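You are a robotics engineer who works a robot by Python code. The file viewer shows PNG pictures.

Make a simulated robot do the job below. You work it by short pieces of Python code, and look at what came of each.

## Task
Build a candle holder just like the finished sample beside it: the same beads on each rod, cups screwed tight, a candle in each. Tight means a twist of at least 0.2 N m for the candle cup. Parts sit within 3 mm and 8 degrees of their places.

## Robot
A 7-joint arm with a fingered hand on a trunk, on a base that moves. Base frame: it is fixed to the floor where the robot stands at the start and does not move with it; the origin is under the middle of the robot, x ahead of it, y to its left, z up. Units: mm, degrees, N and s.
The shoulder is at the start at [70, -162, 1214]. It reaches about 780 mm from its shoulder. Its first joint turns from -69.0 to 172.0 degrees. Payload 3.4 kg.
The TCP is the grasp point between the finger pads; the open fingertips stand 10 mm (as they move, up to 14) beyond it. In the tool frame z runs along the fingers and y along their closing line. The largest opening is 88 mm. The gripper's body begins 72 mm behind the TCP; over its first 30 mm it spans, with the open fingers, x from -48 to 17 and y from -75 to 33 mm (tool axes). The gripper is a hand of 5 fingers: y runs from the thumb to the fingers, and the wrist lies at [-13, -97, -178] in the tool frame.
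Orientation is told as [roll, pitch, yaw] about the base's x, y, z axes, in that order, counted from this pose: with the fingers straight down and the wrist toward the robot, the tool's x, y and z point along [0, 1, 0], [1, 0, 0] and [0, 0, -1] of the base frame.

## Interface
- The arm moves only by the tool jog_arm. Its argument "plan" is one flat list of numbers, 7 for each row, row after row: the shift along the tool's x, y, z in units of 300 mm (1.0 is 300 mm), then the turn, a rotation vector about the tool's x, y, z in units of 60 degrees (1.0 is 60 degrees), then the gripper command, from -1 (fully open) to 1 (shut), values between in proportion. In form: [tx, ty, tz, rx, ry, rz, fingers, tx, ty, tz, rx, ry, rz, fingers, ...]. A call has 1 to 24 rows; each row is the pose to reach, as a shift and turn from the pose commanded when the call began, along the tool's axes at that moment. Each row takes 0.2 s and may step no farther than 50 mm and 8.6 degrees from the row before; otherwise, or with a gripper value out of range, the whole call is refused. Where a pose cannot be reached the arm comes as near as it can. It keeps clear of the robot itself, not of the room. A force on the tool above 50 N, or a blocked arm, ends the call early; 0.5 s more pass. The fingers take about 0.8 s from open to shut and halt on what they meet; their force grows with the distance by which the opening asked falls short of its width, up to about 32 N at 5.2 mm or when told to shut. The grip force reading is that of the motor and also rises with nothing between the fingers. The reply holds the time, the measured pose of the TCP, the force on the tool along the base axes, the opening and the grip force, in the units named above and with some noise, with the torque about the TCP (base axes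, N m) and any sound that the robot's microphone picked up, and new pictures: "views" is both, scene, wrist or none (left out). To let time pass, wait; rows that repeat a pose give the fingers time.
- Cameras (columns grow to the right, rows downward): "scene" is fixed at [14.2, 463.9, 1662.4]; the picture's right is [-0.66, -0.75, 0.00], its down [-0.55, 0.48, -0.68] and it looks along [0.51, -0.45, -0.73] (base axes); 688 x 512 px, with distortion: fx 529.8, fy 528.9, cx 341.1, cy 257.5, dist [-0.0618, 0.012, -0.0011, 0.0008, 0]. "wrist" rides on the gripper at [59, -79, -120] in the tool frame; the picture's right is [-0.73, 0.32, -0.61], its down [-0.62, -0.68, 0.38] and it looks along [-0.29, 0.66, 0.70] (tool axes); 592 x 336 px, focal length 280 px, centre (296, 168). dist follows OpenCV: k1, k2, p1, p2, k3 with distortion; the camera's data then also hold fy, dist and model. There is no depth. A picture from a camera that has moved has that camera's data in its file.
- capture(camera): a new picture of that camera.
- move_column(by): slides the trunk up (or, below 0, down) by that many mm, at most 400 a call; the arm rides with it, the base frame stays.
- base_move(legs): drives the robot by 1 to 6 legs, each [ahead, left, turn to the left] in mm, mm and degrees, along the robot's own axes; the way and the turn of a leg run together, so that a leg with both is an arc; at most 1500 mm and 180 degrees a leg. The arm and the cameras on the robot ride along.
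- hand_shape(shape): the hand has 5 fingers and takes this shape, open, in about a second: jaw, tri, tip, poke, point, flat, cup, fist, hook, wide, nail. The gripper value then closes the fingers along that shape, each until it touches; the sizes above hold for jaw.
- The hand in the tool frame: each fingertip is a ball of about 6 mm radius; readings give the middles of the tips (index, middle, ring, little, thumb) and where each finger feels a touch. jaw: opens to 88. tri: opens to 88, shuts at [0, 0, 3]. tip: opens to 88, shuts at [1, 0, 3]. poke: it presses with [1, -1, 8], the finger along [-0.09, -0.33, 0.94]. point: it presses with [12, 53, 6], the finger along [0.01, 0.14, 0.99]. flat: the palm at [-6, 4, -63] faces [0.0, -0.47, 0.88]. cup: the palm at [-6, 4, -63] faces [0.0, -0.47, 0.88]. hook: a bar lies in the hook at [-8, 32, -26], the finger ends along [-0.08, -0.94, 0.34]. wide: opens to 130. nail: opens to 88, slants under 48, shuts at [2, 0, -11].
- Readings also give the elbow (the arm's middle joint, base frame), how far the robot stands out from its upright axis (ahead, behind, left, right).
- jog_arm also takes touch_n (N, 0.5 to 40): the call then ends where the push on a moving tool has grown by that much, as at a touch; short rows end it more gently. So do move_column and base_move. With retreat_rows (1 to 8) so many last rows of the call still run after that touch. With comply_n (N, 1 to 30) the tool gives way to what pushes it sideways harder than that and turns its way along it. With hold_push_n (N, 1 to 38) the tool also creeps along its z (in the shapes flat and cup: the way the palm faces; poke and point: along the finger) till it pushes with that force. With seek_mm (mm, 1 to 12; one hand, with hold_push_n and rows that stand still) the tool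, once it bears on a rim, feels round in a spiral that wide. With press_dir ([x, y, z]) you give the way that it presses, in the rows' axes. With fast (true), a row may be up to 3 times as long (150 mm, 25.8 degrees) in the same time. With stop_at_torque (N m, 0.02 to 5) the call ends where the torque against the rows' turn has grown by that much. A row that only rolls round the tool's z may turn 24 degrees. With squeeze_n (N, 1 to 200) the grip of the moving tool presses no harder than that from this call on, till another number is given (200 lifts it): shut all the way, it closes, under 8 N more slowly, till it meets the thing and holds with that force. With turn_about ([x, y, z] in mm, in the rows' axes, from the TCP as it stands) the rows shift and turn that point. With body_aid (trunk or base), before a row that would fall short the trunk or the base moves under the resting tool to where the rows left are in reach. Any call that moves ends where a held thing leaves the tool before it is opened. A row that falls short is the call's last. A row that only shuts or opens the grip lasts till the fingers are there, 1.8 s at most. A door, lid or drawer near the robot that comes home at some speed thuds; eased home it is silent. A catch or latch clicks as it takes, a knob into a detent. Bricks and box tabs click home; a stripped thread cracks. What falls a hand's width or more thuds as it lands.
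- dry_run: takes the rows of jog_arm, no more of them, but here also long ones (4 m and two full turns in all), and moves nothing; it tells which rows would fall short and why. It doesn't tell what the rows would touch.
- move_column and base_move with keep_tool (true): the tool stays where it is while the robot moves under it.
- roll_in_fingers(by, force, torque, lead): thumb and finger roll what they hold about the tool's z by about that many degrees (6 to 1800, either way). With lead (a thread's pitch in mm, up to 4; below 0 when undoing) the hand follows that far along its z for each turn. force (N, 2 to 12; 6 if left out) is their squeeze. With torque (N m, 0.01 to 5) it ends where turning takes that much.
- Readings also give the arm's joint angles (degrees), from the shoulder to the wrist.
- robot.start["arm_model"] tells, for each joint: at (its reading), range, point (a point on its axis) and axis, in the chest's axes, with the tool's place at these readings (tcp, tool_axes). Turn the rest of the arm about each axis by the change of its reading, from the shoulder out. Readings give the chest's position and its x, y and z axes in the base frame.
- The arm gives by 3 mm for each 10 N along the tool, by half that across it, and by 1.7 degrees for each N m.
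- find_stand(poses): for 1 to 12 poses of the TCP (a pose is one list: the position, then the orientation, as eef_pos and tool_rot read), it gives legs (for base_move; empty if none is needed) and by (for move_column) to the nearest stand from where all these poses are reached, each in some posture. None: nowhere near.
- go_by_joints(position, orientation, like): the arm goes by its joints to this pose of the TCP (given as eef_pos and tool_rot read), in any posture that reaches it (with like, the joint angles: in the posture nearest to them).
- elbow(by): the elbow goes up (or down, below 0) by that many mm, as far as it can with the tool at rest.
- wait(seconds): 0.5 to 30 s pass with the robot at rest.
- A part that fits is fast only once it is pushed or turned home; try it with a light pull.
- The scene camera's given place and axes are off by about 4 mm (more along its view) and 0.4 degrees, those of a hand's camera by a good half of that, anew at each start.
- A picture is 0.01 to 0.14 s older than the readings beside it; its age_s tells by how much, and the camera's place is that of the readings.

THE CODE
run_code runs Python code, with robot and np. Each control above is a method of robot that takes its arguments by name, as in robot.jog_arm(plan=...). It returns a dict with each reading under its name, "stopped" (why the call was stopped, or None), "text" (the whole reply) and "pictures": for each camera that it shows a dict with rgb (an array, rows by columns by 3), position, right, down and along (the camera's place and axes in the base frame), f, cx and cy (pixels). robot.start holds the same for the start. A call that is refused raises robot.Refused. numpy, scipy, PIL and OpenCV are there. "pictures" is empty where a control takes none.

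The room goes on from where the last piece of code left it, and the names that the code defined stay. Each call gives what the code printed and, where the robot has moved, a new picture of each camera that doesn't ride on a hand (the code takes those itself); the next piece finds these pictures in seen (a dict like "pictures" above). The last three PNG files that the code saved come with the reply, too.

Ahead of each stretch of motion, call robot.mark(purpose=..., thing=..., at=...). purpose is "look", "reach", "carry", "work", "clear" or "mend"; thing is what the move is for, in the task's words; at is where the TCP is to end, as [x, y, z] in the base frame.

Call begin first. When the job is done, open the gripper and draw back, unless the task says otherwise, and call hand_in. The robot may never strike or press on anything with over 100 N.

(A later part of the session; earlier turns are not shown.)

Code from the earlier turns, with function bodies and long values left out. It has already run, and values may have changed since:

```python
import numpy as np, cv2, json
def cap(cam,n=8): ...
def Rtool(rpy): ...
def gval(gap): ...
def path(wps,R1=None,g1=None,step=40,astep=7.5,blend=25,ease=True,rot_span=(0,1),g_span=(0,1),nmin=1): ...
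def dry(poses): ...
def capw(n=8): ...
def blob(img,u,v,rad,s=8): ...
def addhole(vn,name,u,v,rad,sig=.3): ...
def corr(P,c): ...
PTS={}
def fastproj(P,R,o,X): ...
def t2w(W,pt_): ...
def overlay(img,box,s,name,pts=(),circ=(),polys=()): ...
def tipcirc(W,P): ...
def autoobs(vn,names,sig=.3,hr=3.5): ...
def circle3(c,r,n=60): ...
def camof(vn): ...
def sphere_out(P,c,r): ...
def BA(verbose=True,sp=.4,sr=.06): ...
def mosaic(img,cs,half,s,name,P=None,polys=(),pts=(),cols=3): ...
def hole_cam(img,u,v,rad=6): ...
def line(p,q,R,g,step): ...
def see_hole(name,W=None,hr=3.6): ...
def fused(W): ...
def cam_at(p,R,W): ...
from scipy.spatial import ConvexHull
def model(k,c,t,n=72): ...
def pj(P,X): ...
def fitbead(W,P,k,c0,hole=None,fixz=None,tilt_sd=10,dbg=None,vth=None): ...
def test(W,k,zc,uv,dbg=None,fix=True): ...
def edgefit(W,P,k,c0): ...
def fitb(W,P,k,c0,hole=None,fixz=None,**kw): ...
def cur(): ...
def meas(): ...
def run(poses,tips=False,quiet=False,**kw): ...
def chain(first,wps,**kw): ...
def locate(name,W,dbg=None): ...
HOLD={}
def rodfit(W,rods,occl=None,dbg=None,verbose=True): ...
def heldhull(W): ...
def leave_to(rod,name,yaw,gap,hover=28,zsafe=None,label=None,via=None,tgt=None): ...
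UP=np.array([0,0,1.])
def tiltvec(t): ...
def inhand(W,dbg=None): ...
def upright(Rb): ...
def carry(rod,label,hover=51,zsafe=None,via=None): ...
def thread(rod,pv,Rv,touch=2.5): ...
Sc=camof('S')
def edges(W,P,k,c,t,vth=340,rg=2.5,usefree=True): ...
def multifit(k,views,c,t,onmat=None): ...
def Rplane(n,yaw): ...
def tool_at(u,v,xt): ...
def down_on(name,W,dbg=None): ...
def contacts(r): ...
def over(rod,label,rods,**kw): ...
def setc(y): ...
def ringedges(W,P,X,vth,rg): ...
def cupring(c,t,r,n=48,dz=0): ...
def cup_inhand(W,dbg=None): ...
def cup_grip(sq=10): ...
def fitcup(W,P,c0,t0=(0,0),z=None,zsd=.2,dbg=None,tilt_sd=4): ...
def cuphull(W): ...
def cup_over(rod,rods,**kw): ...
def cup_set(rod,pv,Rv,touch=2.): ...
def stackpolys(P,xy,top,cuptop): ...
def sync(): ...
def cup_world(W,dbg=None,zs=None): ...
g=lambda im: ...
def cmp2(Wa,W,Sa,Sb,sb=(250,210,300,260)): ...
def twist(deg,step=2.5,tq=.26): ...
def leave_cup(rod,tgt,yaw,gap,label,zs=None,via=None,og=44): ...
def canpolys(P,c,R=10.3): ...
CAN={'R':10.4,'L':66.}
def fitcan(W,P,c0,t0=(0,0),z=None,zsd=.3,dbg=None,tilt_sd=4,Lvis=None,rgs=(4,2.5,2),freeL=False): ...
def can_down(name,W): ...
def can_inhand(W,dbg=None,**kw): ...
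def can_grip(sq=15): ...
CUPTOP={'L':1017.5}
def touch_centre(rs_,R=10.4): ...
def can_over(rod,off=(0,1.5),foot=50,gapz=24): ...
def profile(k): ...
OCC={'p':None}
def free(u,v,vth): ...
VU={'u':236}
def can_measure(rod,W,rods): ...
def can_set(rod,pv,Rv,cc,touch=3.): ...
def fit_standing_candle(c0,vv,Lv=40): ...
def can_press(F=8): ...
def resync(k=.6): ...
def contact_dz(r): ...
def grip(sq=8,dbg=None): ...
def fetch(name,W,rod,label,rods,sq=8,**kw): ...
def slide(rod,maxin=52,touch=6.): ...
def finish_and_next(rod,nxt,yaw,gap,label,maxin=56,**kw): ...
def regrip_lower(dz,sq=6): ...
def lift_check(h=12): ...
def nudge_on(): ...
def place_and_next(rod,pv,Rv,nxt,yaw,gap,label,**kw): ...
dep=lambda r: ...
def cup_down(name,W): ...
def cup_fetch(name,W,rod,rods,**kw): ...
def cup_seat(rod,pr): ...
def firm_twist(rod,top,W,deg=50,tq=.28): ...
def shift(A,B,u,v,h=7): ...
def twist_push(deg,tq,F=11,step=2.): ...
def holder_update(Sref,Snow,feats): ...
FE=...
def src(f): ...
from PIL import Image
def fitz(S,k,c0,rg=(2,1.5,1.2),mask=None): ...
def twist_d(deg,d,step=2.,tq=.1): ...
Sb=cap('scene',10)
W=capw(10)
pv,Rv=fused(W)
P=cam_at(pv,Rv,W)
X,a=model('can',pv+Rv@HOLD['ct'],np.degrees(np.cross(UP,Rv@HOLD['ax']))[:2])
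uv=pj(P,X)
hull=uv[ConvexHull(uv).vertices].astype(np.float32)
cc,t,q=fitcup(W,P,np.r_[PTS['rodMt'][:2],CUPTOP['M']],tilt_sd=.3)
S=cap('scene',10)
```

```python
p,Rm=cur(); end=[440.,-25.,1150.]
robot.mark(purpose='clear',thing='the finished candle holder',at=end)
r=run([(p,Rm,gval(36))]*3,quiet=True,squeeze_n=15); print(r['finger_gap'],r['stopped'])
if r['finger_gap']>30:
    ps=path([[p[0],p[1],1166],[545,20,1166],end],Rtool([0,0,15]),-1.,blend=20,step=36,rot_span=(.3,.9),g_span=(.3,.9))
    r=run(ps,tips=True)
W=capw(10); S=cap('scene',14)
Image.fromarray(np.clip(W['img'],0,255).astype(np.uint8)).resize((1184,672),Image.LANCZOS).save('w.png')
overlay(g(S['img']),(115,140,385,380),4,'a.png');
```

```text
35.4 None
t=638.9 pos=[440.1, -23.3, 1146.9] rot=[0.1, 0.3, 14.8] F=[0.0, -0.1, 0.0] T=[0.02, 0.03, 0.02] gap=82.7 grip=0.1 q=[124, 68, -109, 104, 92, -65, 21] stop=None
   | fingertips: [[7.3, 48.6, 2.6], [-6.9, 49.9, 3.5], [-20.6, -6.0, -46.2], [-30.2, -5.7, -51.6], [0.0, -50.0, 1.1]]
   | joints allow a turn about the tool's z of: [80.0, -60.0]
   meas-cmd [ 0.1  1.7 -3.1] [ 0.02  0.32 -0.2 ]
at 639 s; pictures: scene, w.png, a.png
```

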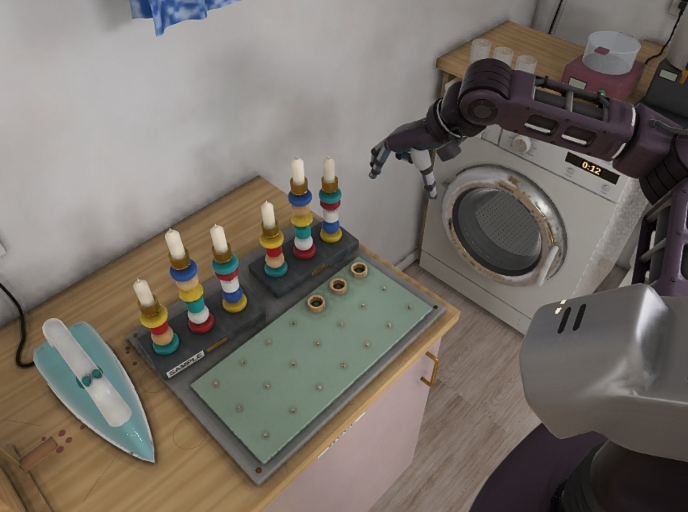

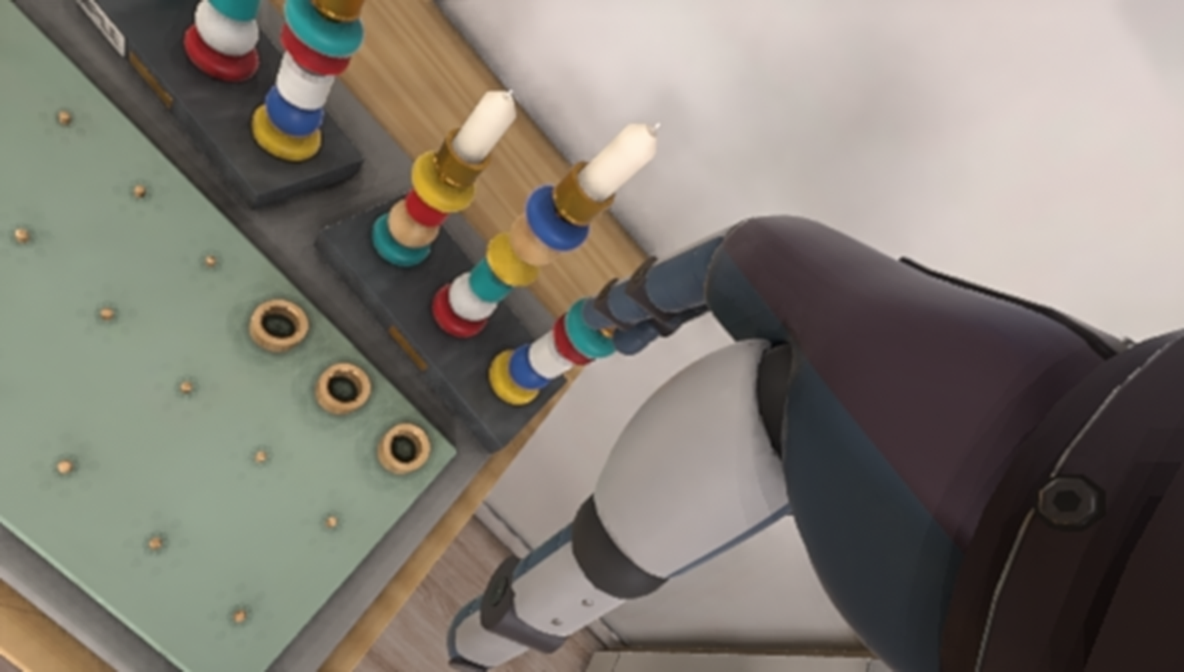

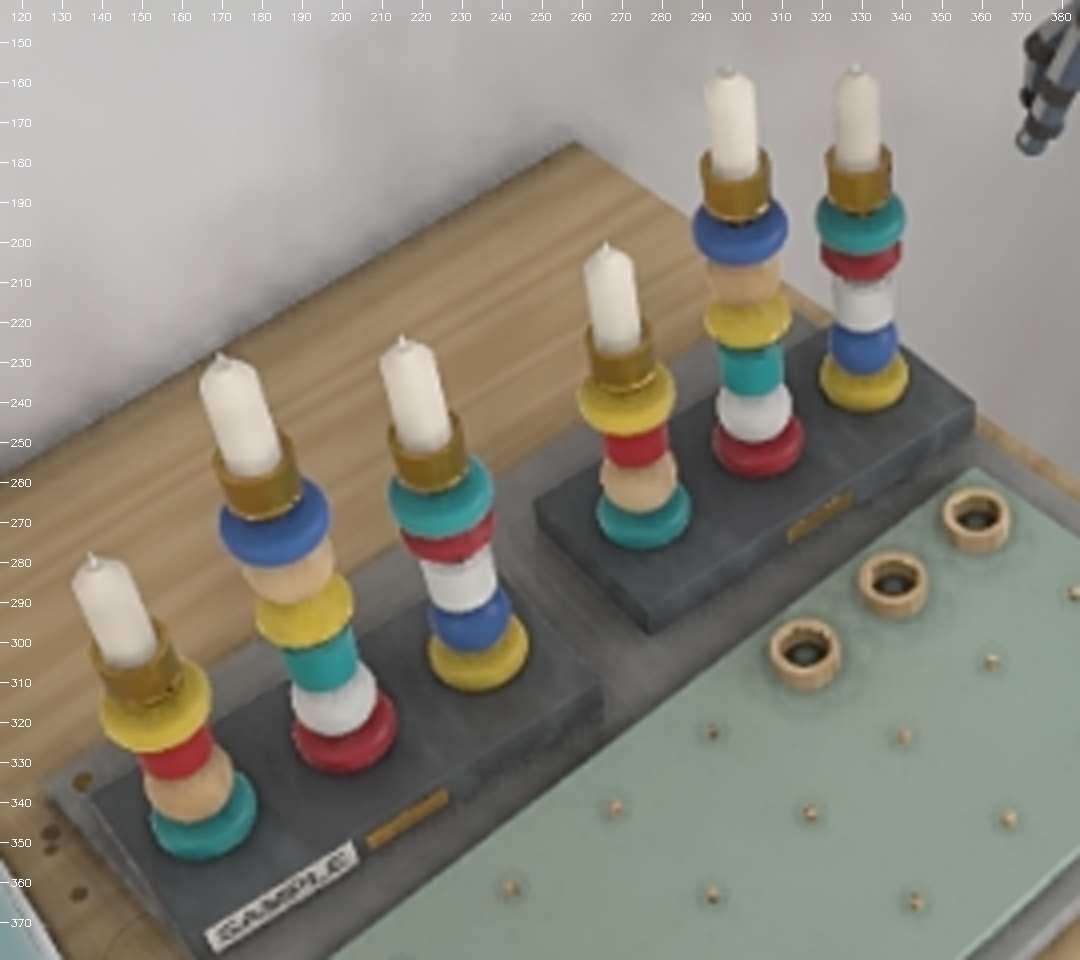

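```python
print([k for k in PTS])
for nm,c0 in (('L',[618.8,113.1,1067]),('M',[619.7,43.5,1126.5]),('R',[620.1,-26.4,1092.5])):
    print('built',nm,fit_standing_candle(np.array(c0,float),[(S,Sc,False)]).round(1))
for nm,c0 in (('L',[601,361,1067]),('M',[602,292,1126.5]),('R',[601,222,1092.5])):
    print('sample',nm,fit_standing_candle(np.array(c0,float),[(S,Sc,False)]).round(1))
S0=robot.start['pictures']['scene']['rgb']
Image.fromarray(np.hstack([S0,np.clip(S['img'],0,255).astype(np.uint8)])).save('b.png')
```

```text
['wood1', 'tealcyl', 'reddisc', 'blueball', 'ybic', 'wood2', 'teald1', 'teald2', 'whitecyl', 'whiteball', 'redcyl', 'blued', 'yd1', 'yd2', 'redbic', 'scrFR', 'scrBR', 'rodRt', 'rodRb', 'rodMt', 'rodMb', 'rodLt', 'rodLb', 'bc', 'fc', 'table', 'bl', 'fl', 'matFL', 'matFR', 'matBL', 'matBR', 'can1', 'can2', 'can3', 'cup1', 'cup2', 'cup3']
built L [ 619.2  113.7 1066.9]
built M [ 619.7   43.5 1125.2]
built R [ 620.3  -26.1 1089.6]
sample L [ 601.1  361.4 1067.5]
sample M [ 601.9  291.6 1126.6]
sample R [ 600.9  221.6 1092.5]
at 639 s; pictures: b.png
```

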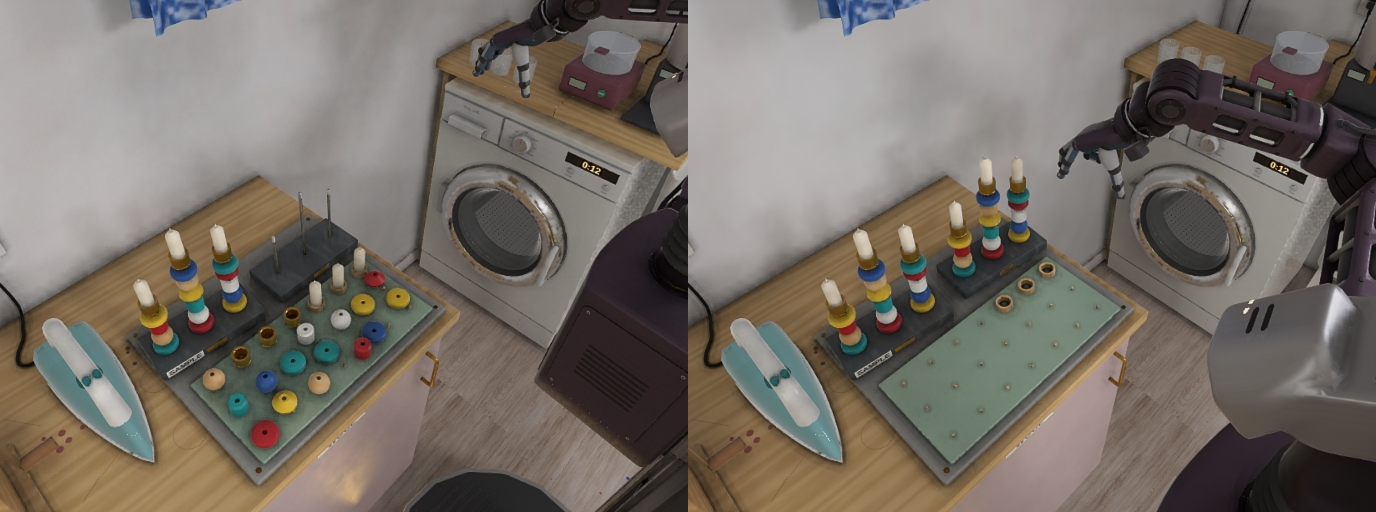

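```python
S=cap('scene',24)
def tile(c,box=(14,14,14,26)):
    u,v=pj(Sc,np.array(c,float))[0].astype(int)
    im=S['img'][v-box[1]:v+box[3],u-box[0]:u+box[2]].astype(float); im=np.clip((im-110)*255/125,0,255)
    k=12; im=cv2.resize(im.astype(np.uint8),None,fx=k,fy=k,interpolation=cv2.INTER_CUBIC)
    uv=pj(Sc,model('can',np.array(c,float),(0,0))[0]); h=uv[ConvexHull(uv).vertices]
    for q_ in (h,pj(Sc,circle3(np.array(c,float),CAN['Rt']))):
        cv2.polylines(im,[((q_-[u-box[0],v-box[1]]+.5)*k).astype(np.int32)],True,(0,200,0),1)
    return im
Image.fromarray(np.hstack([tile([620.2,-26.3,1092.5]),tile([600.9,221.6,1092.5]),tile([619.7,43.5,1126.6]),tile([601.9,291.6,1126.6])])).save('a.png')
for rod,c0 in (('R',[620.1,-26.4,1044]),('sample R',[600.9,221.6,1044]),('M',[619.7,43.5,1078]),('sample M',[601.9,291.6,1078])):
    c,E=fitz(S,'cup',np.array(c0,float),mask=lambda E,N:N[:,1]>-.5); print(rod,c.round(1),len(E))
```

```text
R [ 620.1  -26.4 1045.6] 28
sample R [ 600.8  221.5 1046. ] 32
M [ 619.8   43.6 1079.6] 30
sample M [ 601.8  291.4 1080. ] 31
at 639 s; pictures: a.png
```

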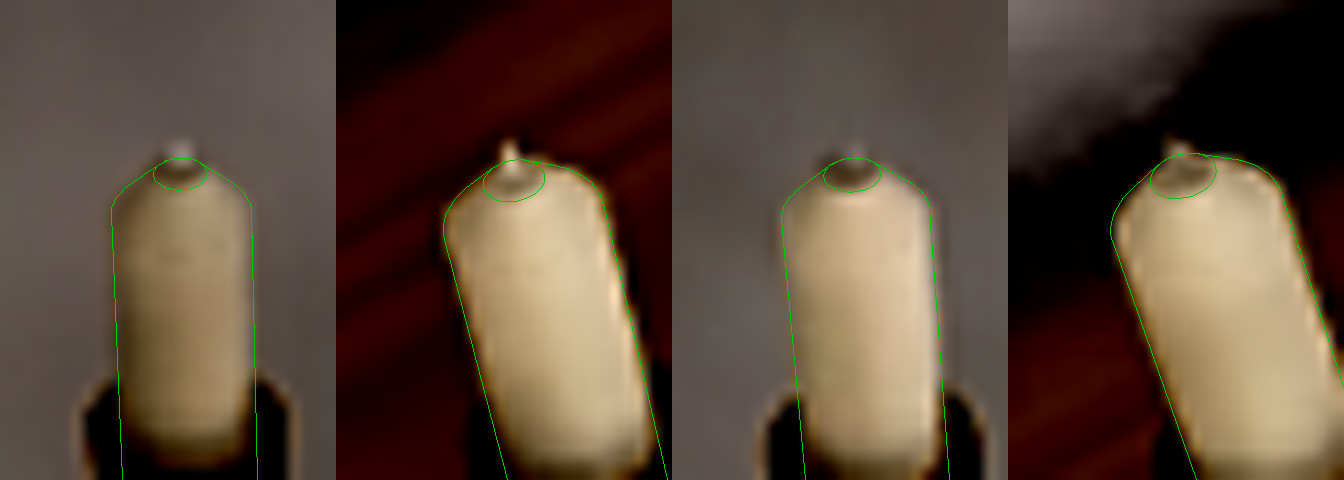

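Request:
hand_in()

```text
Handed in.
```

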